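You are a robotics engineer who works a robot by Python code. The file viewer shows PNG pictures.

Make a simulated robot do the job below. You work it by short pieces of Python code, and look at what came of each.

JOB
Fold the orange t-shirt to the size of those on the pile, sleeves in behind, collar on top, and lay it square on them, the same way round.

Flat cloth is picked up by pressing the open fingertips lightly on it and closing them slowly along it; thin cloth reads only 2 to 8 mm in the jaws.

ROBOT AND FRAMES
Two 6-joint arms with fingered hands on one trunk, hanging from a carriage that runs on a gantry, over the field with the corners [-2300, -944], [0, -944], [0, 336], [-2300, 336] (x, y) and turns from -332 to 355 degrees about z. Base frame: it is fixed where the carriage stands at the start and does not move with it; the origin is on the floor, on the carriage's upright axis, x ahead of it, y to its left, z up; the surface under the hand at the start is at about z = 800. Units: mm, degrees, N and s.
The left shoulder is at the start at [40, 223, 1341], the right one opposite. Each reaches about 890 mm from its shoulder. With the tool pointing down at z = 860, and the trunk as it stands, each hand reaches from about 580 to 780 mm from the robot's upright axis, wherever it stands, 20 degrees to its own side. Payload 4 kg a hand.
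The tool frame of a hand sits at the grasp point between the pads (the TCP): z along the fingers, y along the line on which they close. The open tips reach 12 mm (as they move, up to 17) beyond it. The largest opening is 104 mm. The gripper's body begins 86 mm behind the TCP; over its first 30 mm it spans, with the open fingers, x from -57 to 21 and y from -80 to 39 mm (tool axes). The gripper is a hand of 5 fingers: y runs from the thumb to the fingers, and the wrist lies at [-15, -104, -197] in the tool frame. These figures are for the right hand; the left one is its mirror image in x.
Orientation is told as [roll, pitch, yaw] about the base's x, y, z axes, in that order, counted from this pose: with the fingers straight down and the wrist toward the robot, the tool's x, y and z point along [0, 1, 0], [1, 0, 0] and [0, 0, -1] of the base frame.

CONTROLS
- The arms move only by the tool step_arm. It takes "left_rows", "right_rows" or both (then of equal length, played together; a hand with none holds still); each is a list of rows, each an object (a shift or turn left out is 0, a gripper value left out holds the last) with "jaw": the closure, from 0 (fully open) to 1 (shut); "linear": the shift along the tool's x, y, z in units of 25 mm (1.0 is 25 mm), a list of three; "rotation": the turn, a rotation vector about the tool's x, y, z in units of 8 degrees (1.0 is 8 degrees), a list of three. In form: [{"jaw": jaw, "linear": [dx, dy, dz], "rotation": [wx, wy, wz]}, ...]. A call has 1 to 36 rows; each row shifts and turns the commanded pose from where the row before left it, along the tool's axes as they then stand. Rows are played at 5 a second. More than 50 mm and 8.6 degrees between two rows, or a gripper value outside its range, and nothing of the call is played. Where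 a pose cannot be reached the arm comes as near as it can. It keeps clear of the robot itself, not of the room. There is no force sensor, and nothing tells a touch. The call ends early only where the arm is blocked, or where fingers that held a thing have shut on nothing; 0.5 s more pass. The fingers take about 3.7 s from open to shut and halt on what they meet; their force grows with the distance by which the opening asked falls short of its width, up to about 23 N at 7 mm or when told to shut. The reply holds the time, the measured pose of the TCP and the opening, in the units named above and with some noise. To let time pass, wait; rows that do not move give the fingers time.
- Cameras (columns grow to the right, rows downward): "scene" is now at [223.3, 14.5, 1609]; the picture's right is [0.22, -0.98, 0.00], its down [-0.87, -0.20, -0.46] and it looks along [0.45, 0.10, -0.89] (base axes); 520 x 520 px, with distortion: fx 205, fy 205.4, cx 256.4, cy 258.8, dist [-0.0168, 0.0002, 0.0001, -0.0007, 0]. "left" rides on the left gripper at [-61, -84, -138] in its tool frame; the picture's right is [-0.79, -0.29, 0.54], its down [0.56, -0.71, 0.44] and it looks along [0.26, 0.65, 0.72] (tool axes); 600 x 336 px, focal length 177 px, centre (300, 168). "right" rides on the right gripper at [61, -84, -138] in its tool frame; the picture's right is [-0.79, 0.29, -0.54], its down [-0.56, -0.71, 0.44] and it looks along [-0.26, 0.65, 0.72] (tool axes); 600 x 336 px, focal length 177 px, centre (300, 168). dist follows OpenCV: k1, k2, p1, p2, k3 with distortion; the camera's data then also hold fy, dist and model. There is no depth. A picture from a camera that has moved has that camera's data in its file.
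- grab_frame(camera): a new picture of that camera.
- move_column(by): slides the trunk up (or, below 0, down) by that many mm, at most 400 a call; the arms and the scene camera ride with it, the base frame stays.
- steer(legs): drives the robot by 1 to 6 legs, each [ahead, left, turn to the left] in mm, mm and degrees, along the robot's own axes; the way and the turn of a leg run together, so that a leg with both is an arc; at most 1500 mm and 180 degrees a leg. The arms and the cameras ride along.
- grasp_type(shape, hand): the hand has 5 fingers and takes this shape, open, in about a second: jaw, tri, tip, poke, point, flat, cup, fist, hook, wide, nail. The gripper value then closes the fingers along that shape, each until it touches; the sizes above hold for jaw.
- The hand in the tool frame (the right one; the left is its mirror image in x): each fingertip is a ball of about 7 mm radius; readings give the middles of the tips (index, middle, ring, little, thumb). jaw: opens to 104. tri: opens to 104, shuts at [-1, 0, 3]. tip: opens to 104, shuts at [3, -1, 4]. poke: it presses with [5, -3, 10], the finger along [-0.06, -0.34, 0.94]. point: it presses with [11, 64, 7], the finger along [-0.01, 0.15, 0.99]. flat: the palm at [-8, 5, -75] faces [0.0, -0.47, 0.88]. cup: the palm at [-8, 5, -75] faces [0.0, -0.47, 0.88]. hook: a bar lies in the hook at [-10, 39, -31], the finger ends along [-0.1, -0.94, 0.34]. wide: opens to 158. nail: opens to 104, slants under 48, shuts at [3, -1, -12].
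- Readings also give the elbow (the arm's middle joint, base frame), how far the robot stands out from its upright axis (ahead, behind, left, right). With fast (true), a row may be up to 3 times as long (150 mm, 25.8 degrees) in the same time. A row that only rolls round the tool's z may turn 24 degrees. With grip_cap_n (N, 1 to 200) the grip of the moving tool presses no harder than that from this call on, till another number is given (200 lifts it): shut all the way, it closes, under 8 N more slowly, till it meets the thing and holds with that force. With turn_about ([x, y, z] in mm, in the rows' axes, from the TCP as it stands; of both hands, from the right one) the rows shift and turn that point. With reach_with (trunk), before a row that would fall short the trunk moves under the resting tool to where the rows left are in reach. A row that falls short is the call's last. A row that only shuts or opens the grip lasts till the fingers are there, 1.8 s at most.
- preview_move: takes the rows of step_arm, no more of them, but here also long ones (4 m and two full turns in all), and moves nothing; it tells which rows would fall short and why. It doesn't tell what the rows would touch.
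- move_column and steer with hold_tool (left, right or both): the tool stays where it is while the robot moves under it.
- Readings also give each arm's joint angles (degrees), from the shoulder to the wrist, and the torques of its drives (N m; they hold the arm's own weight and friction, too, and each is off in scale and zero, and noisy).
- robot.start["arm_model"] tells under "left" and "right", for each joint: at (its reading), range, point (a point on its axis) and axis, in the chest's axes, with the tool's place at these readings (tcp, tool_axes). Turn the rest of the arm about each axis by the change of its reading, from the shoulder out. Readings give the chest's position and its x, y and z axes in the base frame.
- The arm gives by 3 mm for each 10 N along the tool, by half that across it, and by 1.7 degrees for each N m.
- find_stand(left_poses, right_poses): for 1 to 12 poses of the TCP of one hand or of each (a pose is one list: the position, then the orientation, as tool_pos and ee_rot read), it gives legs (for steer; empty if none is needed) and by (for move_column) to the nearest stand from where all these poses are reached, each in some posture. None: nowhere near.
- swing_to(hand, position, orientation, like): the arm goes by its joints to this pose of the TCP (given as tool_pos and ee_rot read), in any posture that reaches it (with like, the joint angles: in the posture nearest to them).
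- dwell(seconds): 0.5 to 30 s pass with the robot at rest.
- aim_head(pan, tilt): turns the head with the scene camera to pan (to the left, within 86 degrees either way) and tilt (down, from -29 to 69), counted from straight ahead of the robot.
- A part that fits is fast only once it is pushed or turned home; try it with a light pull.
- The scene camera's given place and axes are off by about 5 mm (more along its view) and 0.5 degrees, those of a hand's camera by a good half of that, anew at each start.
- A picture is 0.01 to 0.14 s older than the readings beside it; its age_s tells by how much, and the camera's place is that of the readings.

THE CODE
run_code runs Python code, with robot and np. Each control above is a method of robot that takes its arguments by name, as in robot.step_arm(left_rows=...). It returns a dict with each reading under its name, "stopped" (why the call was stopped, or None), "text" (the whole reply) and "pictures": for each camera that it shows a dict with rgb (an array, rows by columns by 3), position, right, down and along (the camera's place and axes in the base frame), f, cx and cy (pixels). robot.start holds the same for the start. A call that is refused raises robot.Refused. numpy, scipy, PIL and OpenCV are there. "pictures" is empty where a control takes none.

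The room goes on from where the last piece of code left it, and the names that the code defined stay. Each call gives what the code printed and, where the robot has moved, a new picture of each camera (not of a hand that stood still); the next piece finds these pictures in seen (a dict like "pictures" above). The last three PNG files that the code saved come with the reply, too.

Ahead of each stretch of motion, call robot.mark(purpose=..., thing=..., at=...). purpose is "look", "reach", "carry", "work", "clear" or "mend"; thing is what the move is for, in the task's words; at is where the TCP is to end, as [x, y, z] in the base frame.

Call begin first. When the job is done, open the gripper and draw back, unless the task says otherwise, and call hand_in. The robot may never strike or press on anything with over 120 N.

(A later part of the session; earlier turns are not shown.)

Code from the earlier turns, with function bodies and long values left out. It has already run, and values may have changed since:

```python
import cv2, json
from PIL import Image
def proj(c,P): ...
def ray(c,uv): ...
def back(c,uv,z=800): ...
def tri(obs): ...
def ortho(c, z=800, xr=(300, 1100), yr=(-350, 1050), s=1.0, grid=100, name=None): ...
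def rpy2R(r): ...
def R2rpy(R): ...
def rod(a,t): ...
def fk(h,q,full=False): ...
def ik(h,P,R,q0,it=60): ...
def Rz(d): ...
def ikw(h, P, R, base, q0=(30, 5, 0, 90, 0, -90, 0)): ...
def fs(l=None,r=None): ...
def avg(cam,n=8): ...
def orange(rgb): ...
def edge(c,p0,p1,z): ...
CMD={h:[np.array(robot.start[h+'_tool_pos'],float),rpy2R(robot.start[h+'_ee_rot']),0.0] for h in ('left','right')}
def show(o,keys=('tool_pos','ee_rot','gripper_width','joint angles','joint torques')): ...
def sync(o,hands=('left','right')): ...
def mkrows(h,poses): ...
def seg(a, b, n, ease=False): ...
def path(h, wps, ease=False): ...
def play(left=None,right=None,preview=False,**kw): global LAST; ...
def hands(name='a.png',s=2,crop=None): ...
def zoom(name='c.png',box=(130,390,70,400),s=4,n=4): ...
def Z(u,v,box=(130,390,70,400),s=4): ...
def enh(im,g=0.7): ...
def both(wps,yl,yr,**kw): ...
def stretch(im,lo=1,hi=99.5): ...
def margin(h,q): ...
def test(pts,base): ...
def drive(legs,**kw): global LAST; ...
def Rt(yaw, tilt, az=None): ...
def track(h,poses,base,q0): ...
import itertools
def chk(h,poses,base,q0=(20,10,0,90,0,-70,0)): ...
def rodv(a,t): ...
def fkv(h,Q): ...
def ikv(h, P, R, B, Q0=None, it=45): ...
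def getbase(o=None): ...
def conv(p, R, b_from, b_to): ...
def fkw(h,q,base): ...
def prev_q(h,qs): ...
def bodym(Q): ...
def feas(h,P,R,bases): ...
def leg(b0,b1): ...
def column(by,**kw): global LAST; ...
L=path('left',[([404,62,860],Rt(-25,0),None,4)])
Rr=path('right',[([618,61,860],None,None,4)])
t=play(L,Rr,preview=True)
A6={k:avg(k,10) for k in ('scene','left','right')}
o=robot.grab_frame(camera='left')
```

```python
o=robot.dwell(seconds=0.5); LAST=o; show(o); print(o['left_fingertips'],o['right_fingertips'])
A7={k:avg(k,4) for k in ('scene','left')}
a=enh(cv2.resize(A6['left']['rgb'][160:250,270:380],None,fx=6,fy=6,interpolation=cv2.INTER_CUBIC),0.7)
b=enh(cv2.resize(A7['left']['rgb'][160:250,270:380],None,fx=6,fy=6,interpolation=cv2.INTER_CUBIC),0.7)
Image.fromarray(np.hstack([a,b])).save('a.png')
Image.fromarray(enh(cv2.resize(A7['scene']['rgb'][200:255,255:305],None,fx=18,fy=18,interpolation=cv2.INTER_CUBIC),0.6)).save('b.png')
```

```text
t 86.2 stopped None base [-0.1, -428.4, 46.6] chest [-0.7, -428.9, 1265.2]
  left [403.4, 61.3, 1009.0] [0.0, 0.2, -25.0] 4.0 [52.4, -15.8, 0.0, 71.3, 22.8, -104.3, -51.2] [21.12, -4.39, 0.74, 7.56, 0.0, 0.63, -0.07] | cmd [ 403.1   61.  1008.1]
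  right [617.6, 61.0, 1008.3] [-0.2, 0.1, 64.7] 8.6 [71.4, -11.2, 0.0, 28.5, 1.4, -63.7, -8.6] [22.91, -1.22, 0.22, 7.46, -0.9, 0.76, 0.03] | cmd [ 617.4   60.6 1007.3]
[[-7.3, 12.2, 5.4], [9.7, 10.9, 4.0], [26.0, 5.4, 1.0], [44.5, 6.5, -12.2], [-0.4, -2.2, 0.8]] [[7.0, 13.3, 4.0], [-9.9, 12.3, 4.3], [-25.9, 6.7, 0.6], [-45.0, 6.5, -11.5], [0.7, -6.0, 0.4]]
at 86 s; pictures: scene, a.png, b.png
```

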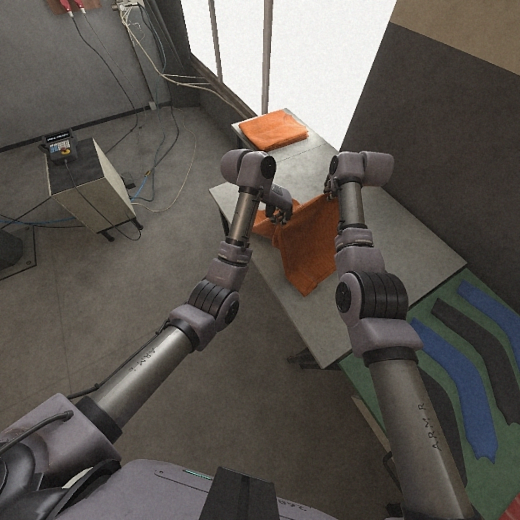

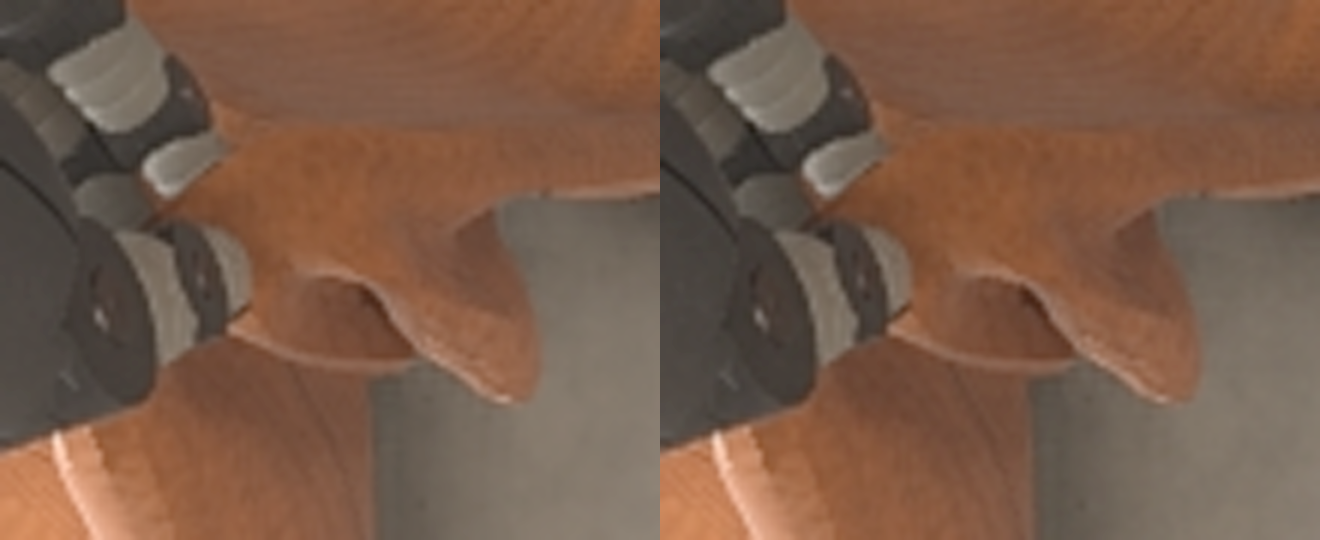

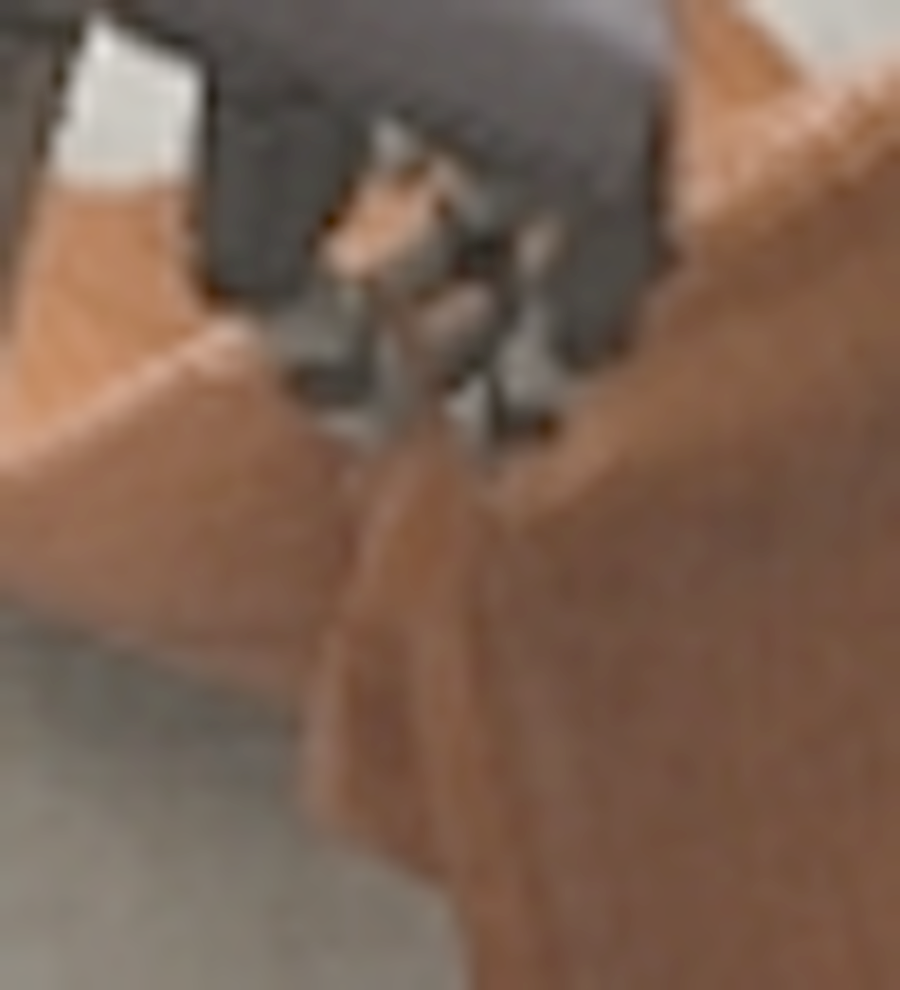

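```python
def mk(yaw,tf,ti,phi=0,side=1):
    # tool down at yaw; tipped inward by ti, forward by tf (package frame), package turned by phi
    a_in=np.array([-1.,0,0])*side   # fingers toward -y for left
    return Rz(phi)@rod(np.array([0,-1.,0]),np.radians(tf))@rod(a_in,np.radians(ti))@rpy2R([0,0,yaw])
print(mk(-90,0,20)[:,2],mk(-90,30,0)[:,2])
SEP=212
def pair(c,z,phi):
    e2=Rz(phi)@np.array([0,1.,0]); C=np.array([c[0],c[1],z]); return C+e2*SEP/2,C-e2*SEP/2
phi=5
way=[((840,455),1150),((740,447),1115),((620,436),970),((500,426),835)]
out=[]
for zc,hd in itertools.product((1350,1400,1450),(0,8,15)):
    base=(-3,333,hd,zc)
    bestL=[];bestR=[]
    for yw,ti in itertools.product((-105,-90,-75),(0,15,30)):
        row=[]
        for (c,z),tfs in zip(way,((45,60),(30,45,60),(15,30,45),(15,30))):
            P=pair(c,z,phi)[0]
            Q,e,mg,_=ikv('left',[P]*len(tfs),[mk(yw,tf,ti,phi) for tf in tfs],[base]*len(tfs),Q0=[[40,0,0,60,40,-60,-60]]*len(tfs))
            s=np.where(e<1,np.minimum(mg,bodym(Q)),-e); row.append((int(s.max()),tfs[s.argmax()]))
        bestL.append((min(r[0] for r in row),yw,ti,row))
    bestL.sort(reverse=True)
    row=[]
    for (c,z),tfs in zip(way,((30,45,60),(15,30,45),(15,30),(15,25))):
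        P=pair(c,z,phi)[1]
        Q,e,mg,_=ikv('right',[P]*len(tfs),[mk(-15,tf,0,phi,-1) for tf in tfs],[base]*len(tfs))
        s=np.where(e<1,np.minimum(mg,bodym(Q)),-e); row.append((int(s.max()),tfs[s.argmax()]))
    print(zc,hd,'R',row,'L',bestL[:2])
```

```text
[ 0.  -0.3 -0.9] [ 0.5  0.  -0.9]
1350 0 R [(-5, 60), (-83, 45), (-144, 30), (-83, 25)] L [(25, -75, 15, [(34, 60), (33, 30), (27, 15), (25, 30)]), (15, -90, 0, [(27, 60), (25, 45), (18, 30), (15, 15)])]
1350 8 R [(11, 60), (-1, 15), (-67, 30), (-35, 25)] L [(5, -75, 0, [(19, 60), (17, 30), (11, 15), (5, 30)]), (5, -90, 0, [(16, 60), (18, 30), (13, 15), (5, 15)])]
1350 15 R [(14, 60), (4, 15), (-5, 15), (-11, 25)] L [(-19, -75, 0, [(-19, 60), (10, 30), (5, 15), (-1, 15)]), (-32, -90, 0, [(-32, 60), (10, 45), (8, 15), (0, 15)])]
1400 0 R [(-25, 60), (-36, 45), (-88, 30), (-8, 25)] L [(14, -75, 0, [(27, 60), (25, 30), (18, 15), (14, 30)]), (14, -90, 0, [(27, 60), (27, 30), (20, 15), (14, 15)])]
1400 8 R [(13, 60), (-1, 15), (-23, 30), (-9, 25)] L [(6, -75, 0, [(20, 60), (18, 30), (11, 15), (6, 30)]), (-11, -90, 0, [(-11, 60), (18, 30), (13, 15), (6, 15)])]
1400 15 R [(16, 60), (3, 15), (-8, 30), (-5, 25)] L [(-29, -75, 0, [(-29, 60), (11, 30), (6, 15), (0, 30)]), (-40, -90, 0, [(-40, 60), (10, 45), (8, 15), (1, 15)])]
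1450 0 R [(-33, 45), (-5, 45), (-22, 30), (-6, 15)] L [(14, -75, 0, [(28, 60), (24, 30), (18, 15), (14, 30)]), (14, -90, 0, [(28, 60), (26, 30), (20, 15), (14, 30)])]
1450 8 R [(6, 45), (-1, 15), (-9, 30), (-4, 25)] L [(-16, -75, 0, [(-16, 60), (18, 30), (12, 15), (7, 30)]), (-23, -90, 0, [(-23, 60), (18, 30), (14, 15), (7, 15)])]
1450 15 R [(18, 60), (3, 15), (-4, 30), (-1, 25)] L [(-43, -75, 0, [(-43, 60), (11, 30), (7, 15), (2, 15)]), (-52, -90, 0, [(-52, 60), (11, 45), (11, 15), (3, 15)])]
at 86 s; pictures: none, as the robot has not moved
```

```python
for zc,hd in itertools.product((1350,1400,1450),(0,5)):
    base=(-3,333,hd,zc)
    best=[]
    for yw,ti in itertools.product((-20,0,15),(10,20,30)):
        row=[]
        for (c,z),tfs in zip(way,((30,45,60),(15,30,45),(15,30),(15,25))):
            P=pair(c,z,phi)[1]
            Q,e,mg,_=ikv('right',[P]*len(tfs),[mk(yw,tf,ti,phi,-1) for tf in tfs],[base]*len(tfs),Q0=[[40,0,0,60,0,-60,0]]*len(tfs))
            s=np.where(e<1,np.minimum(mg,bodym(Q)),-e); row.append((int(s.max()),tfs[s.argmax()]))
        best.append((min(r[0] for r in row),yw,ti,row))
    print(zc,hd); 
    for b_ in best: 
        if b_[0]>1: print('    ',b_)
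```

```text
1350 0
1350 5
1400 0
1400 5
1450 0
1450 5
at 86 s; pictures: none, as the robot has not moved
```

```python
for hd in (5,15):
  base=(-3,333,hd,1400)
  for yw,ti in ((0,20),(15,30),(30,0)):
    print(hd,yw,ti)
    for (c,z),tf in zip(way,(45,30,20,20)):
        P=pair(c,z,phi)[1]; R=mk(yw,tf,ti,phi,-1)
        Q,e,mg,pts=ikv('right',[P],[R],[base],Q0=[[40,0,0,60,0,-60,0]]); print('   ',P,R[:,2],Q[0],e,mg,bodym(Q),pts[0,4])
```

```text
5 0 20
    [ 849.2  349.4 1150. ] [ 0.6  0.4 -0.7] [ 55.1 -13.3   0.   39.5  19.2 -12.6 -12.7] [0.] [9.7] [9.7] [ 655.8  250.6 1203.6]
    [ 749.2  341.4 1115. ] [ 0.4  0.4 -0.8] [ 36.7 -18.    0.   72.7   0.6 -42.1   2.5] [0.] [5.] [-0.5] [ 576.5  244.5 1218.9]
    [629.2 330.4 970. ] [ 0.3  0.4 -0.9] [ 15.5 -20.6   0.   84.5   0.7 -43.3  -2.1] [0.] [2.4] [-9.5] [ 477.2  235.3 1103.7]
    [509.2 320.4 835. ] [ 0.3  0.4 -0.9] [ -3.3 -19.9   0.   84.7  13.3 -26.7 -17.1] [0.] [3.1] [-8.9] [357.2 225.3 968.7]
5 15 30
    [ 849.2  349.4 1150. ] [ 0.6  0.6 -0.6] [ 67.2  -2.5   0.   20.5  90.8 -29.4 -83.5] [5.9] [18.5] [20.5] [ 682.6  199.5 1190.3]
    [ 749.2  341.4 1115. ] [ 0.4  0.5 -0.8] [ 38.5  -9.4   0.   72.4  35.1 -46.  -23.6] [0.] [13.6] [8.6] [ 602.5  193.5 1196.5]
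    [629.2 330.4 970. ] [ 0.3  0.5 -0.8] [ 17.2 -10.7   0.   84.6  34.1 -47.9 -24.6] [0.] [12.3] [0.7] [ 499.   183.9 1077.9]
    [509.2 320.4 835. ] [ 0.3  0.5 -0.8] [ -0.3  -8.8   0.   84.1  51.7 -36.8 -46.1] [0.] [14.2] [2.2] [379.  173.9 942.9]
5 30 0
    [ 849.2  349.4 1150. ] [ 0.7  0.1 -0.7] [ 57.  -15.1   0.   38.8  10.3 -19.  -39.9] [0.] [7.9] [7.9] [ 657.5  267.2 1230.8]
    [ 749.2  341.4 1115. ] [ 0.5  0.  -0.9] [ 40.1 -19.7   0.   70.8  -1.  -48.9 -31.7] [0.] [3.3] [-1.2] [ 585.1  261.6 1244.4]
    [629.2 330.4 970. ] [ 0.3  0.  -0.9] [ 18.6 -22.7   0.   83.3  -2.  -50.6 -36.2] [0.] [0.3] [-11.] [ 490.1  252.8 1127. ]
    [509.2 320.4 835. ] [ 0.3  0.  -0.9] [ -1.6 -22.9   0.   85.3   6.5 -34.2 -48.6] [0.] [0.1] [-11.9] [370.1 242.8 992. ]
15 0 20
    [ 849.2  349.4 1150. ] [ 0.6  0.4 -0.7] [ 44.5  -3.7   0.   58.3   9.2 -19.4   2.4] [0.] [19.3] [16.2] [ 655.8  250.6 1203.6]
    [ 749.2  341.4 1115. ] [ 0.4  0.4 -0.8] [ 30.7  -7.    0.   84.6   1.4 -46.2  10.6] [0.] [16.] [8.2] [ 576.5  244.5 1218.9]
    [629.2 330.4 970. ] [ 0.3  0.4 -0.9] [ 10.1 -10.7   0.   93.4   0.4 -44.3   9.2] [0.] [12.3] [0.3] [ 477.2  235.3 1103.6]
    [509.2 320.4 835. ] [ 0.3  0.4 -0.9] [ -8.2 -13.    0.   89.6   5.8 -22.7   0.1] [0.] [10.] [-2.] [357.2 225.3 968.7]
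15 15 30
    [ 849.2  349.4 1150. ] [ 0.6  0.6 -0.6] [ 47.8   5.5   0.   56.5  63.9 -29.7 -48. ] [0.] [28.5] [26.4] [ 686.9  200.1 1187.6]
    [ 749.2  341.4 1115. ] [ 0.4  0.5 -0.8] [ 30.9   2.3   0.   84.7  35.  -45.8 -13. ] [0.] [25.3] [17.6] [ 602.5  193.5 1196.5]
    [629.2 330.4 970. ] [ 0.3  0.5 -0.8] [ 10.2  -0.1   0.   93.9  34.6 -43.9 -13.4] [0.] [22.9] [10.9] [ 499.   183.9 1077.9]
    [509.2 320.4 835. ] [ 0.3  0.5 -0.8] [ -6.9  -1.2   0.   91.   52.5 -29.3 -36.8] [0.] [21.8] [9.8] [379.  173.9 942.9]
15 30 0
    [ 849.2  349.4 1150. ] [ 0.7  0.1 -0.7] [ 46.6  -5.4   0.   59.1   6.7 -27.6 -31.5] [0.] [17.6] [15.1] [ 657.5  267.2 1230.8]
    [ 749.2  341.4 1115. ] [ 0.5  0.  -0.9] [ 34.3  -8.9   0.   83.4   1.  -53.8 -25.2] [0.] [14.1] [7.8] [ 585.1  261.6 1244.4]
    [629.2 330.4 970. ] [ 0.3  0.  -0.9] [ 13.5 -12.8   0.   93.1  -0.3 -52.7 -26.8] [0.] [10.2] [-1.8] [ 490.   252.8 1127. ]
    [509.2 320.4 835. ] [ 0.3  0.  -0.9] [ -6.3 -15.6   0.   91.4   3.1 -32.  -34.9] [0.] [7.4] [-4.6] [370.1 242.8 992. ]
at 86 s; pictures: none, as the robot has not moved
```

```python
def laypath(ywl,til,ywr,tir,phi=5):
    W=[((842,456),1185,52,40),((842,456),1140,52,40),((750,448),1118,40,30),((630,437),975,28,22),((515,427),838,22,20)]
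    L=[];R=[]
    for c,z,tl,tr in W:
        a,b=pair(c,z,phi); L.append((a,mk(ywl,tl,til,phi))); R.append((b,mk(ywr,tr,tir,phi,-1)))
    return L,R
def sc(h,ps,base,q0):
    Q,e,mg,_=ikv(h,[p for p,r in ps],[r for p,r in ps],[base]*len(ps),Q0=[q0]*len(ps))
    return np.where(e<1,np.minimum(mg,bodym(Q)),-e),Q
for zc in (1380,1430):
  for hd in (8,11,14):
    base=(-3,333,hd,zc)
    for prm in ((-85,5,5,25),(-85,12,10,25),(-80,12,5,28)):
        L,R=laypath(*prm)
        print(zc,hd,prm,sc('left',L,base,[40,0,0,60,40,-60,-60])[0],sc('right',R,base,[40,0,0,60,0,-60,0])[0])
```

```text
1380 8 (-85, 5, 5, 25) [-19.9 -25.3  20.5  13.7   8.9] [14.9 15.5  6.7 -2.9 -2.8]
1380 8 (-85, 12, 10, 25) [-32.2 -37.9  23.4  17.7  12.9] [16.2 16.9  8.1 -1.2 -1.1]
1380 8 (-80, 12, 5, 28) [-27.3 -36.6  23.5  17.1  12.8] [16.2 16.9  8.1 -1.2 -0.9]
1380 11 (-85, 5, 5, 25) [-32.3 -35.7  17.2  11.1   6.3] [17.4 17.4  9.5  0.2 -0.5]
1380 11 (-85, 12, 10, 25) [-42.7 -46.6  20.2  15.   10.3] [18.8 18.9 10.9  1.8  1.3]
1380 11 (-80, 12, 5, 28) [-36.6 -43.3  20.2  14.5  10.1] [18.8 18.9 10.9  1.8  1.3]
1380 14 (-85, 5, 5, 25) [-42.  -49.3  14.2   8.6   3.8] [19.8 19.6 12.4  3.5  1.7]
1380 14 (-85, 12, 10, 25) [-52.1 -58.8  16.6  12.5   7.8] [21.3 21.1 13.9  5.2  3.6]
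1380 14 (-80, 12, 5, 28) [-48.2 -55.3  17.2  12.    7.6] [21.2 21.1 13.8  5.2  3.6]
1430 8 (-85, 5, 5, 25) [-26.  -33.5  20.7  13.8   9.8] [15.6 16.9  6.8 -1.4 -0.3]
1430 8 (-85, 12, 10, 25) [-39.2 -45.6  23.6  17.9  13.5] [17.  18.5  8.3  0.2  1.4]
1430 8 (-80, 12, 5, 28) [-37.4 -42.6  23.7  17.3  13.4] [17.1 18.6  8.2  0.3  1.6]
1430 11 (-85, 5, 5, 25) [-36.7 -46.5  17.6  11.6   7.5] [17.4 18.3  9.2  1.5  1.7]
1430 11 (-85, 12, 10, 25) [-47.5 -56.9  17.7  15.6  11.3] [19.  20.1 10.8  3.   3.5]
1430 11 (-80, 12, 5, 28) [-44.2 -53.7  20.6  15.1  11.2] [19.  20.1 10.7  3.1  3.6]
1430 14 (-85, 5, 5, 25) [-50.3 -60.3  14.8   9.5   5.4] [19.6 20.  11.8  4.4  3.7]
1430 14 (-85, 12, 10, 25) [-59.7 -69.3 -11.7  13.6   9.4] [21.1 21.7 13.3  6.   5.5]
1430 14 (-80, 12, 5, 28) [-56.2 -66.   -6.6  13.    9.1] [21.1 21.7 13.2  6.1  5.6]
at 86 s; pictures: none, as the robot has not moved
```

```python
robot.mark(purpose='work',thing='orange t-shirt, lift until both halves hang back to back',at=[403,61,1190])
o=column(180); show(o)
hands(); zoom(box=(150,350,200,400),s=5);
```

```text
t 89.4 stopped None base [-0.2, -428.4, 46.6] chest [-0.7, -428.9, 1444.7]
  left [403.2, 61.0, 1188.1] [0.0, 0.2, -25.0] 3.0 [52.3, -15.8, 0.0, 71.3, 22.7, -104.3, -51.2] [21.27, -4.1, 0.78, 7.41, 0.06, 0.53, -0.06] | cmd [ 403.2   61.  1188.1]
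  right [617.6, 60.9, 1187.7] [-0.2, 0.1, 64.7] 8.6 [71.4, -11.2, 0.0, 28.4, 1.4, -63.6, -8.6] [23.46, -1.42, 0.19, 7.83, -0.95, 0.72, 0.08] | cmd [ 617.6   60.9 1187.7]
at 91 s; pictures: scene, right, left, a.png, c.png
```

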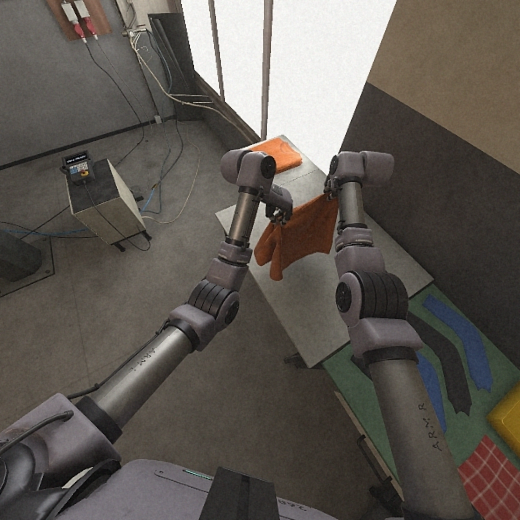

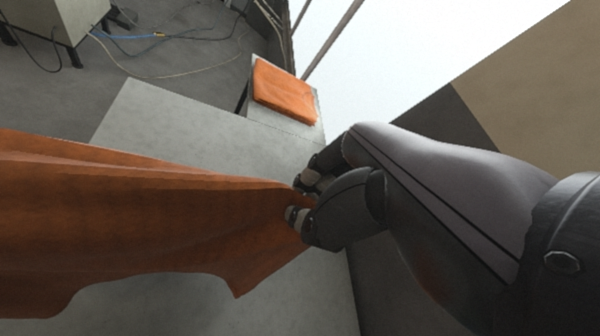

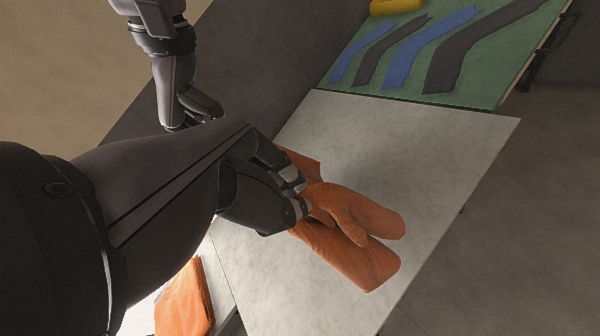

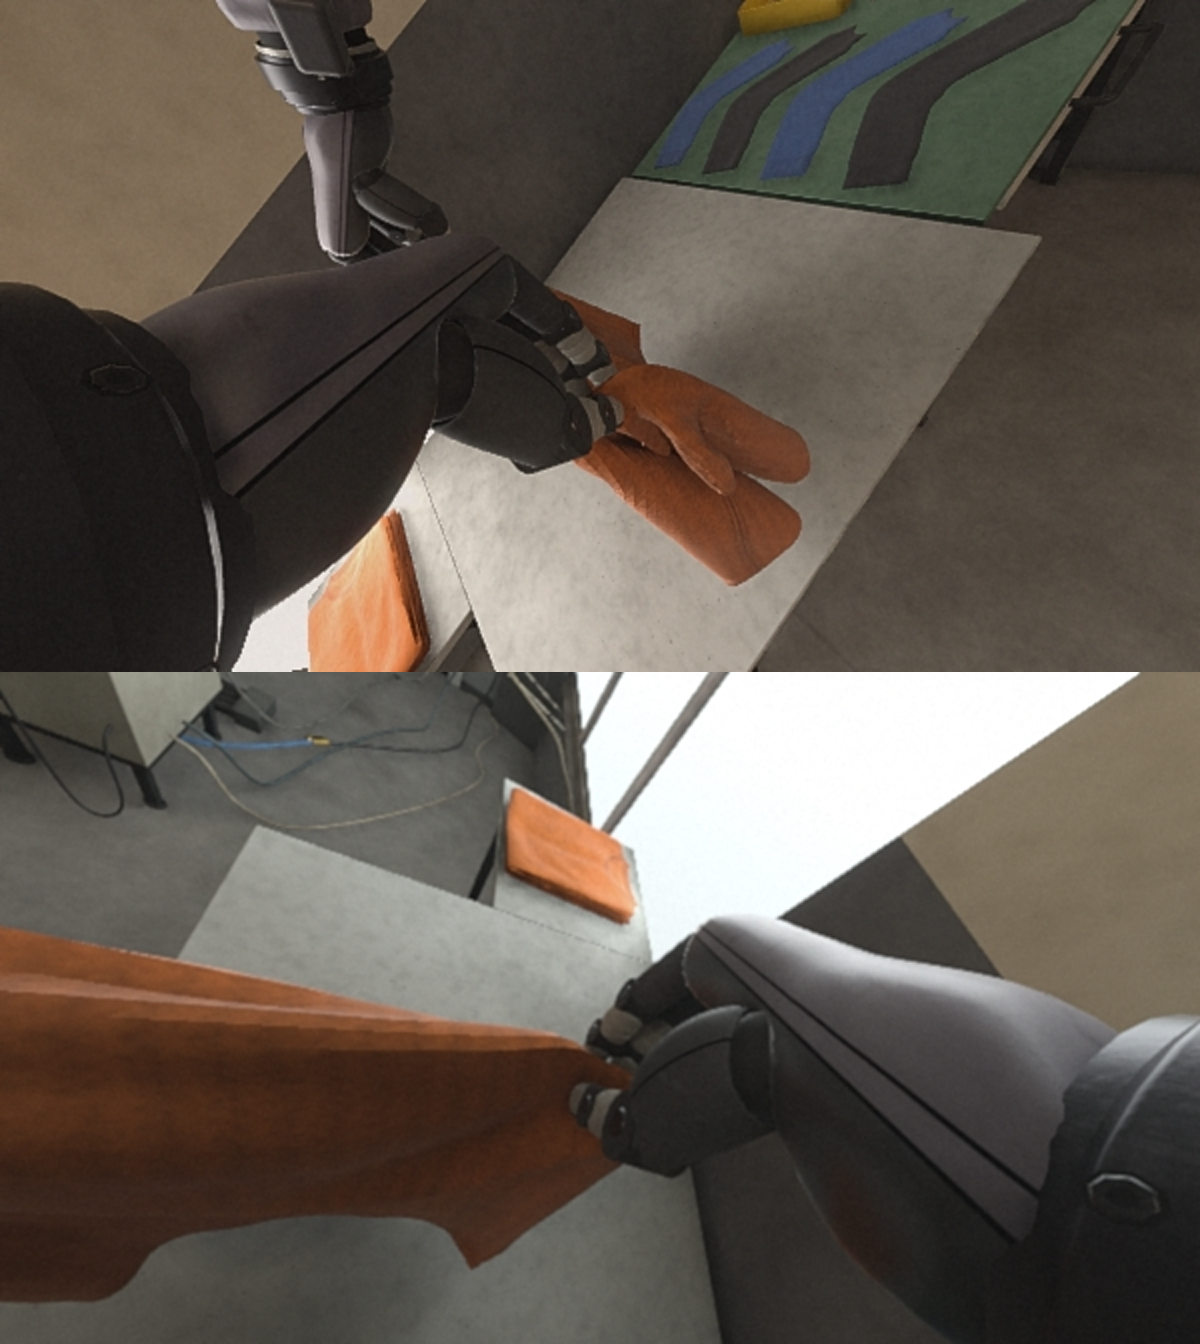

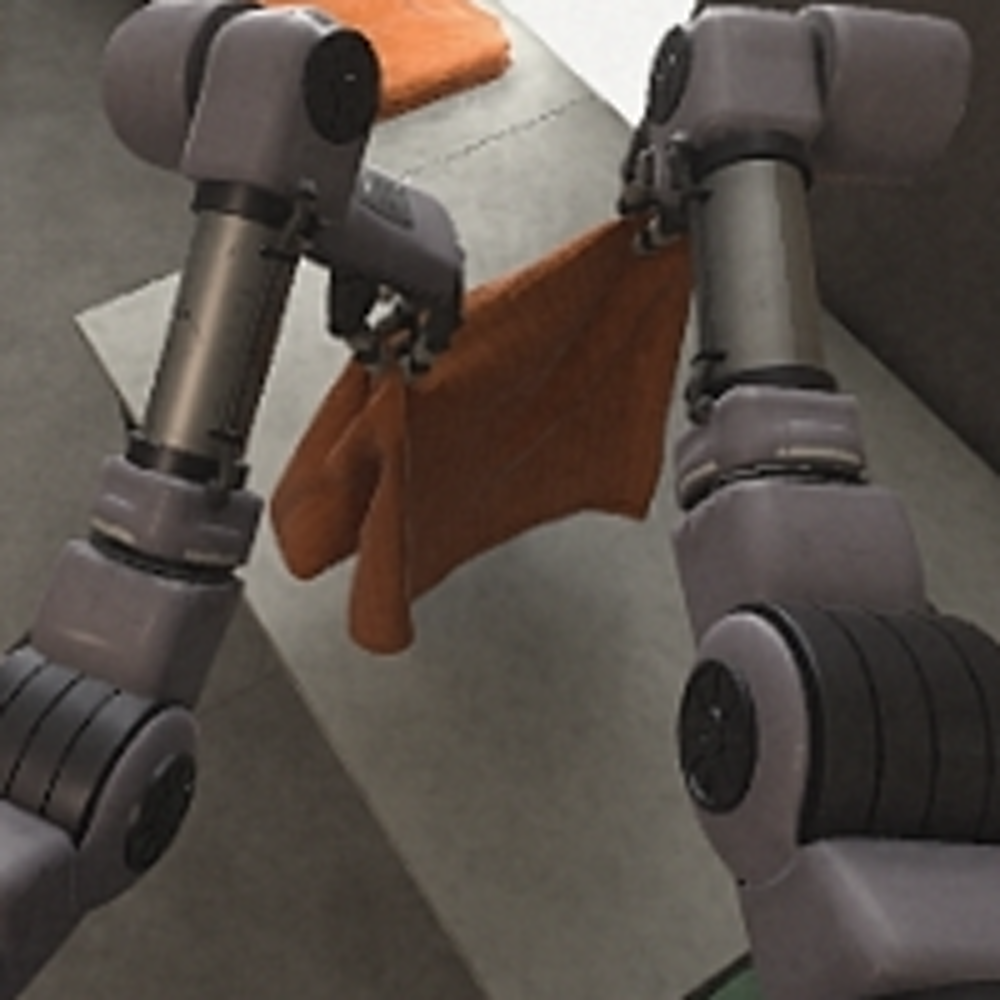

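```python
A8={k:avg(k,3) for k in ('scene','left','right')}
bx=(150,350,200,400)
print('hem near',tri([(A8['scene'],Z(378,652,bx,5)),(A8['left'],(402,238))]))
print('hem far',tri([(A8['scene'],Z(645,518,bx,5)),(A8['right'],(236,298))]))
print('shoulder near',tri([(A8['scene'],Z(305,578,bx,5)),(A8['left'],(398,266))]),tri([(A8['scene'],Z(273,525,bx,5)),(A8['left'],(367,292))]))
SEP=206
LAY=(-3,333,11,1445)
def P2(c,z,phi,Ll,Rr):
    a,b=pair(c,z,phi); return (a,mk(Ll[0],Ll[1],Ll[2],phi)),(b,mk(Rr[0],Rr[1],Rr[2],phi,-1))
WL=[P2((815,455),1185,5,(-75,55,0),(-5,35,15)),P2((815,455),1143,5,(-75,55,0),(-5,35,15)),P2((730,447),1120,5,(-80,40,3),(3,30,24)),P2((612,437),975,5,(-85,28,10),(10,22,27)),P2((495,427),838,5,(-88,22,12),(10,20,28))]
for hd in (11,13):
  for zc in (1400,1445):
    base=(-3,333,hd,zc)
    print(hd,zc,sc('left',[w[0] for w in WL],base,[40,0,0,60,40,-60,-60])[0],sc('right',[w[1] for w in WL],base,[40,0,0,60,0,-60,0])[0])
```

```text
hem near (array([392.6,  11.5, 801.7]), [array([-1.7,  0.4]), array([-2.4, -3. ])])
hem far (array([646.4, -36.5, 911. ]), [array([0.2, 0. ]), array([-0.4, -0.4])])
shoulder near (array([349.2,  66.3, 914.6]), [array([-0.4,  0.1]), array([-0.7, -1. ])]) (array([374.7, 161.7, 836. ]), [array([ 0.2, -0. ]), array([0.2, 0.5])])
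11 1400 [15.7 16.3 14.6 12.5  9.8] [8.8 8.7 5.6 1.9 2.7]
11 1445 [16.4 -5.1 14.6 13.1 10.8] [8.7 9.  5.5 3.2 4.9]
13 1400 [13.9 13.1 13.1 10.9  8.2] [10.5 10.3  7.5  4.1  4.1]
13 1445 [ -1.5 -14.4  13.2  11.8   9.5] [10.3 10.4  7.2  5.1  6.2]
at 94 s; pictures: none, as the robot has not moved
```

```python
LAY=(-3,333,12,1445)
def P3(c,z,Ll,Rr,ang,phi=5,off=26):
    # ang: direction of the sheet from the hands, 0 = hanging, 90 = lying toward the collar
    (a,Ra),(b,Rb)=P2(c,z,phi,Ll,Rr)
    d=Rz(phi)@np.array([np.sin(np.radians(ang)),0,-np.cos(np.radians(ang))])
    return (a,Ra),(b+off*d,Rb)
SEP=204
b=getbase(); LAY=(-3,333,12,b[3])
l,r=P3((705,447),1200,(-80,35,3),(3,26,24),0)
pl,Rl=conv(l[0],l[1],LAY,b); pr,Rr_=conv(r[0],r[1],LAY,b); print(pl,pr)
def pairpath(tl,tr,n,ease=True):
    # keeps the hands' distance while turning
    a0,b0=CMD['left'],CMD['right']; L=seg(tuple(a0),(tl[0],tl[1],a0[2]),n,ease); R=seg(tuple(b0),(tr[0],tr[1],b0[2]),n,ease)
    d0=np.linalg.norm(a0[0]-b0[0]); d1=np.linalg.norm(tl[0]-tr[0]); Lo=[];Ro_=[]
    for i,(x,y) in enumerate(zip(L,R)):
        m=(x[0]+y[0])/2; v=x[0]-y[0]; d=d0+(d1-d0)*min(1,(i+1)/min(n,4)); v=v/np.linalg.norm(v)*d/2
        Lo.append((m+v,x[1],x[2])); Ro_.append((m-v,y[1],y[2]))
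    return Lo,Ro_
L,Rr=pairpath((pl,Rl),(pr,Rr_),16)
t=play(L,Rr,preview=True); print(t[:500])
if t.startswith('every'):
    robot.mark(purpose='carry',thing='orange t-shirt, turn it collar away and bring it beside the pile',at=[695,549,1200])
    o=play(L,Rr); show(o)
    hands(); zoom(box=(130,350,190,410),s=5);
```

```text
[ 449.9  147.5 1200. ] [ 580.6   -9.1 1174. ]
every row is in reach
left fingertips at the last pose, as now bent (base frame): [[458.0, 136.0, 1195.0], [465.0, 149.0, 1205.0], [467.0, 163.0, 1215.0], [470.0, 170.0, 1236.0], [448.0, 150.0, 1199.0]]
right fingertips at the last pose, as now bent (base frame): [[584.0, 5.0, 1180.0], [596.0, -5.0, 1174.0], [605.0, -19.0, 1168.0], [619.0, -36.0, 1172.0], [576.0, -12.0, 1172.0]]
t 101.9 stopped None base [-0.1, -428.4, 46.6] chest [-0.6, -428.8, 1444.8]
  left [450.3, 148.2, 1201.3] [34.4, -8.4, -43.5] 2.6 [52.0, -8.7, 0.0, 68.6, 35.8, -82.4, -86.8] [21.73, -3.5, 0.67, 8.21, 0.13, 0.96, -0.01] | cmd [ 449.9  147.5 1200. ]
  right [581.2, -8.8, 1175.0] [22.9, -27.3, 43.2] 8.6 [30.0, -10.3, 0.0, 91.0, 7.9, -55.4, 5.0] [16.11, -2.41, 0.17, 7.24, -0.5, 1.08, 0.01] | cmd [ 580.6   -9.1 1174. ]
at 103 s; pictures: scene, right, left, a.png, c.png
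```

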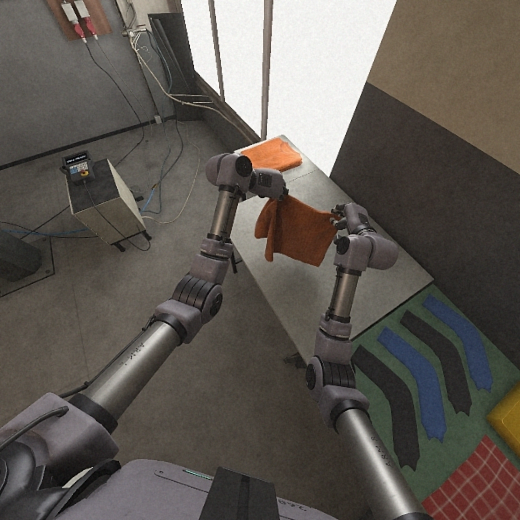

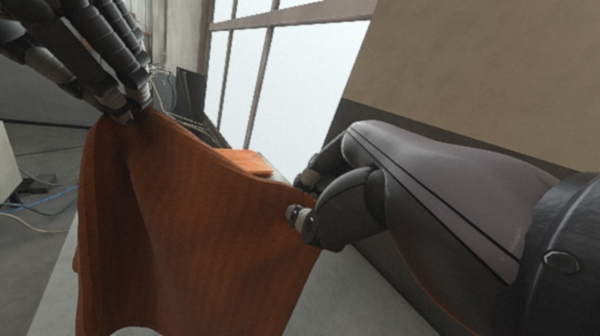

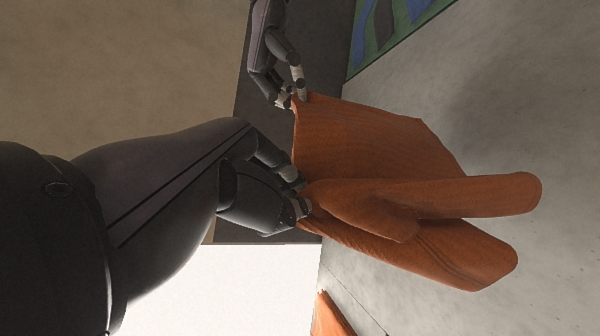

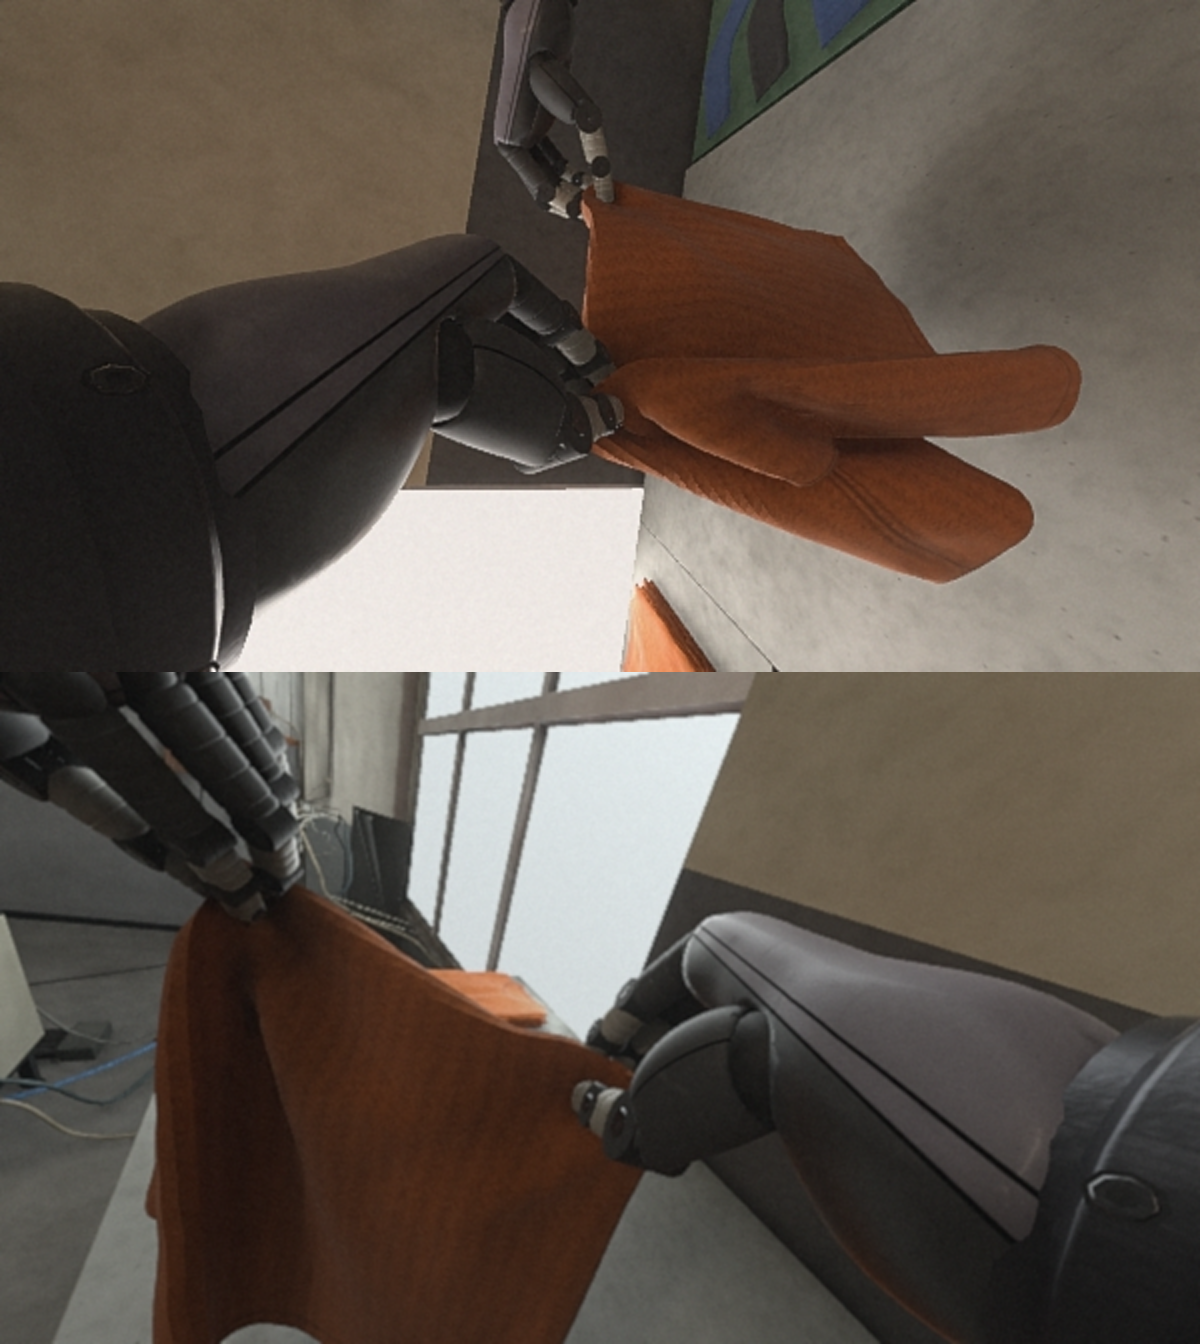

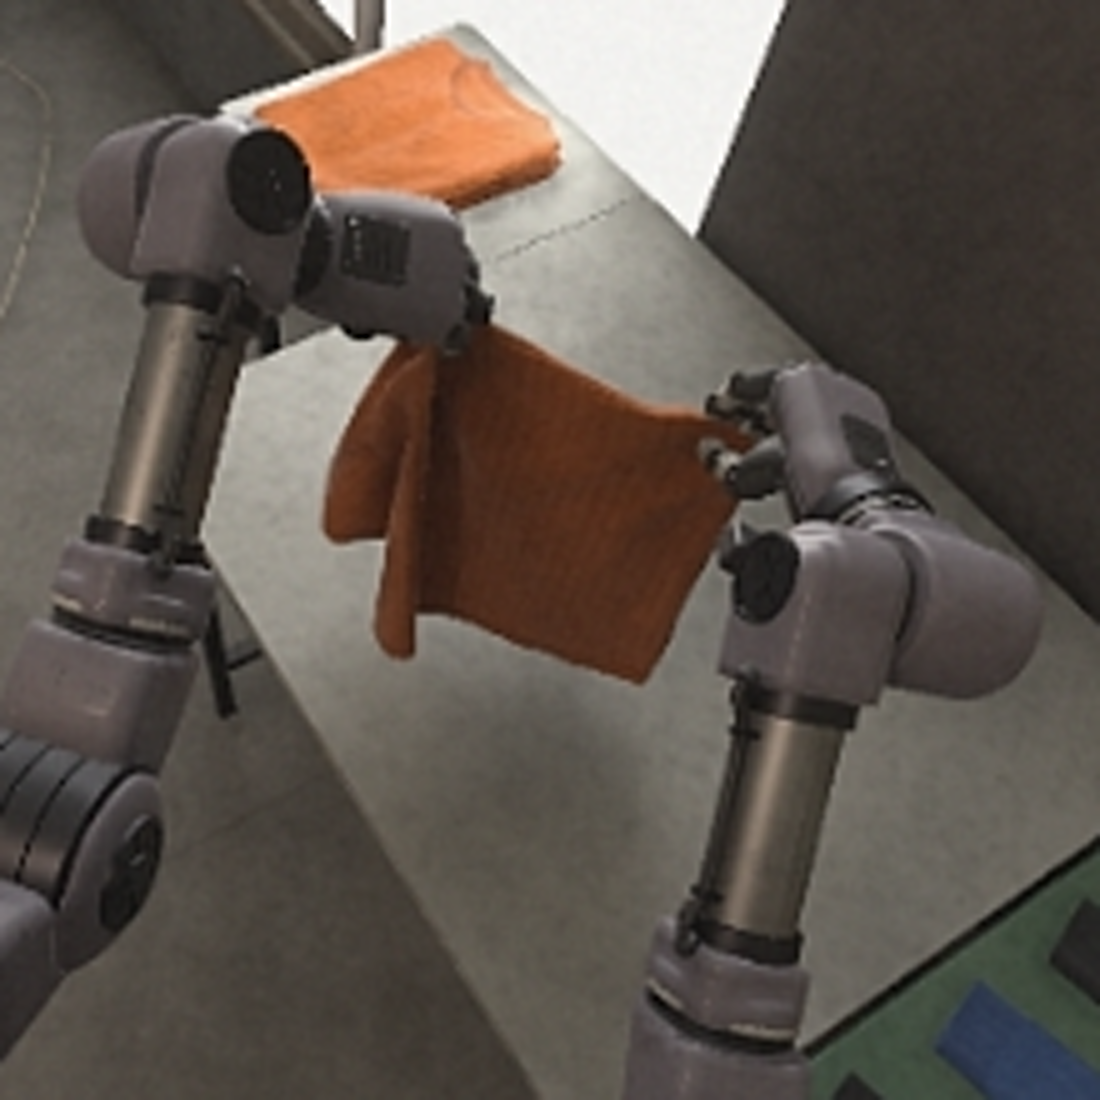

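```python
A9={k:avg(k,3) for k in ('scene','left','right')}
bx=(130,350,190,410); b=getbase()
def tolay(P): return conv(P,np.eye(3),b,LAY)[0]
for nm,obs in (('hem left',[(A9['scene'],Z(397,657,bx,5)),(A9['left'],(539,188))]),('hem right',[(A9['scene'],Z(641,684,bx,5)),(A9['left'],(421,118))]),('collar left',[(A9['scene'],Z(335,541,bx,5)),(A9['left'],(516,258))]),('collar left b',[(A9['scene'],Z(330,535,bx,5)),(A9['left'],(473,291))]),('lobe',[(A9['left'],(408,240)),(A9['right'],(74,268))])):
    P,r=tri(obs); print(nm,tolay(P),r)
print(tolay(CMD['left'][0]),tolay(CMD['right'][0]))
Image.fromarray(enh(cv2.resize(A9['scene']['rgb'][185:275,245:345],None,fx=10,fy=10,interpolation=cv2.INTER_CUBIC),0.6)).save('a.png')
Image.fromarray(enh(cv2.resize(A9['right']['rgb'][80:336,50:350],None,fx=4,fy=4,interpolation=cv2.INTER_CUBIC),0.6)).save('b.png')
```

```text
hem left [632.8 522.5 851. ] [array([-0.,  0.]), array([-0., -0.])]
hem right [692.8 306.5 872.5] [array([ 0.3, -0.4]), array([ 1.2, -0.4])]
collar left [674.1 605.7 938.9] [array([ 0.1, -0. ]), array([0.4, 0.1])]
collar left b [776.6 645.9 822.4] [array([ 2.3, -4.2]), array([19. ,  1.1])]
lobe [ 675.2  562.6 1040.9] [array([ 32.7, -21.1]), array([ 27. , -38.7])]
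[ 696.   548.6 1199.9] [ 713.8  345.4 1173.9]
at 103 s; pictures: a.png, b.png
```

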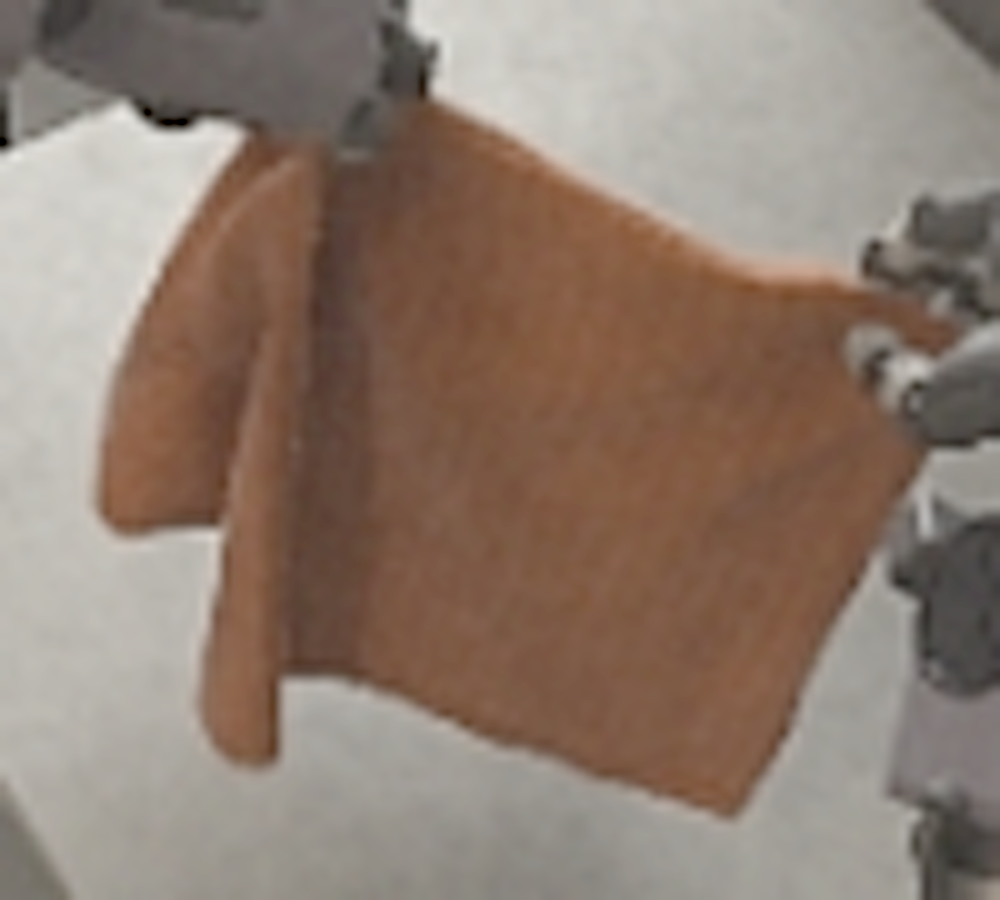

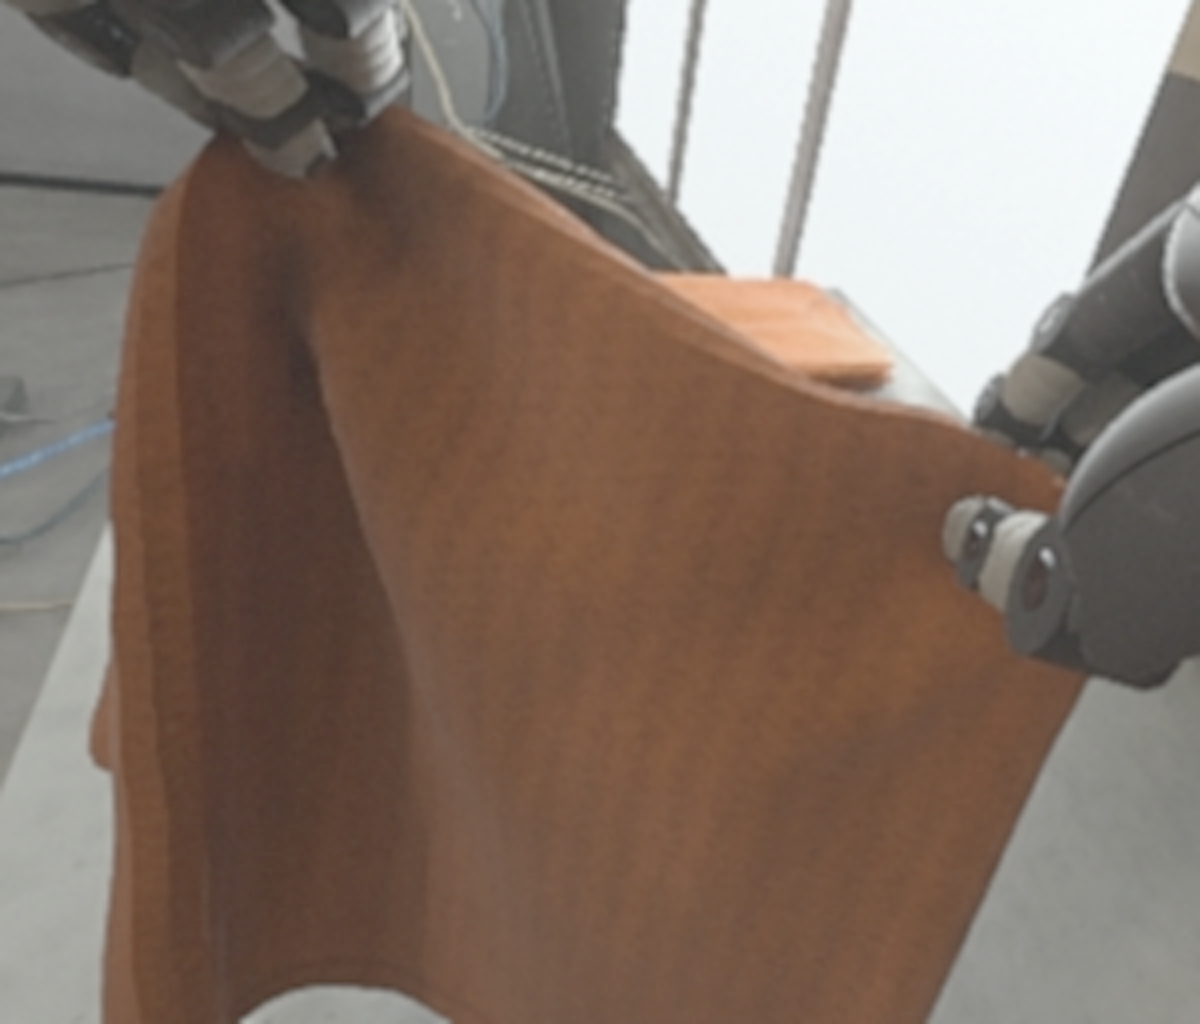

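```python
SEP=210
def mkway():
    return [P3((760,425),1192,(-100,50,0),(-5,32,15),0,phi=3,off=18),
            P3((795,428),1178,(-100,56,0),(-5,36,14),0,phi=3,off=18),
            P3((765,410),1138,(-102,50,0),(-5,34,16),5,phi=4,off=18),
            P3((690,372),1105,(-102,40,3),(0,30,22),15,phi=7,off=20),
            P3((575,345),965,(-100,28,10),(8,22,27),50,phi=10,off=24),
            P3((470,328),838,(-98,22,12),(10,20,28),88,phi=10,off=26)]
WL=mkway()
for bx_,by,hd in ((-3,333,0),(-3,333,3),(-3,300,5),(-3,270,8),(-3,240,11),(-3,240,14)):
  for zc in (1400,1445):
    base=(bx_,by,hd,zc)
    print(base,sc('left',[w[0] for w in WL],base,[40,0,0,60,40,-60,-80])[0],sc('right',[w[1] for w in WL],base,[40,0,0,60,0,-60,0])[0])
```

```text
(-3, 333, 0, 1400) [24.4 25.1 21.2 13.4  6.1  5.3] [-17.8  -1.1  -1.7   0.7   6.   10.2]
(-3, 333, 0, 1445) [23.4 24.5 20.6 12.8  6.5  6.2] [-5.4 -0.4 -0.9  1.3  7.2 11.3]
(-3, 333, 3, 1400) [21.1 21.5 18.4 10.2  2.8  2.3] [-2.4  0.8  0.5  3.3  9.  12.8]
(-3, 333, 3, 1445) [20.5 21.7 18.   9.8  3.6  3.6] [-2.3  1.4  1.1  3.6  9.7 13.7]
(-3, 300, 5, 1400) [22.5 22.8 20.4 12.7  5.9  5.4] [-3.7 -0.1 -0.8  0.8  6.3  9.8]
(-3, 300, 5, 1445) [22.6 22.9 20.1 12.2  6.4  6.2] [-3.5  0.7 -0.1  1.2  7.3 11.1]
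(-3, 270, 8, 1400) [22.2 22.4 20.3 13.8  7.3  6.8] [-3.7  0.2 -0.9 -0.3  5.   8. ]
(-3, 270, 8, 1445) [22.3 22.6 20.5 13.4  7.7  7.5] [-3.4  1.1 -0.1  0.1  6.1  9.5]
(-3, 240, 11, 1400) [21.9 -6.7 20.1 14.9  8.9  8. ] [-3.4  0.7 -0.7 -1.2  3.7  6.1]
(-3, 240, 11, 1445) [ 22.  -12.   20.4  14.6   9.2   8.5] [-3.1  1.7  0.2 -0.7  4.9  7.9]
(-3, 240, 14, 1400) [ 18.7 -17.   13.8  12.3   6.3   5. ] [-0.9  2.8  1.6  1.6  6.8  8.4]
(-3, 240, 14, 1445) [ 18.9 -24.8 -10.4  12.2   7.    5.9] [-0.8  3.5  2.3  2.1  7.7 10. ]
at 103 s; pictures: none, as the robot has not moved
```

```python
robot.mark(purpose='carry',thing='orange t-shirt, to the table beside the pile',at=[711,441,1200])
o=drive([leg(getbase(),(-6,300,6))]); show(o); print(getbase())
def mkway():
    return [P3((765,400),1196,(-95,48,0),(5,30,24),0,phi=2,off=20),
            P3((795,425),1178,(-100,56,0),(5,34,22),0,phi=3,off=18),
            P3((765,410),1138,(-102,50,0),(5,32,23),5,phi=4,off=18),
            P3((690,372),1105,(-102,40,3),(7,28,26),15,phi=7,off=20),
            P3((575,345),965,(-100,28,10),(8,22,27),50,phi=10,off=24),
            P3((480,330),838,(-98,22,12),(10,20,28),88,phi=10,off=26)]
WL=mkway(); base=getbase()
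print(sc('left',[w[0] for w in WL],base,[40,0,0,60,40,-60,-80])[0],sc('right',[w[1] for w in WL],base,[40,0,0,60,0,-60,0])[0])
hands(); zoom(box=(130,350,150,410),s=5);
```

```text
t 107.0 stopped None base [-17.1, 310.6, 7.8] chest [-20.2, 313.6, 1444.7]
  left [693.6, 475.6, 1200.6] [34.3, -8.4, -82.7] 2.6 [52.0, -8.7, 0.0, 68.6, 35.8, -82.4, -86.7] [21.48, -3.6, 0.64, 8.77, 0.1, 1.09, -0.05] | cmd [ 693.6  475.6 1200.6]
  right [695.5, 271.4, 1174.2] [22.9, -27.3, 4.1] 8.2 [29.9, -10.3, 0.0, 91.1, 7.9, -55.4, 5.0] [16.35, -2.43, 0.21, 7.26, -0.5, 1.15, 0.02] | cmd [ 695.5  271.4 1174.2]
(-20.2, 313.6, 7.6487863439465995, 1444.7)
[16.4 -2.8 16.7  9.6  3.   2.6] [10.1 10.4 10.2 11.5 12.1 15. ]
at 108 s; pictures: scene, right, left, a.png, c.png
```

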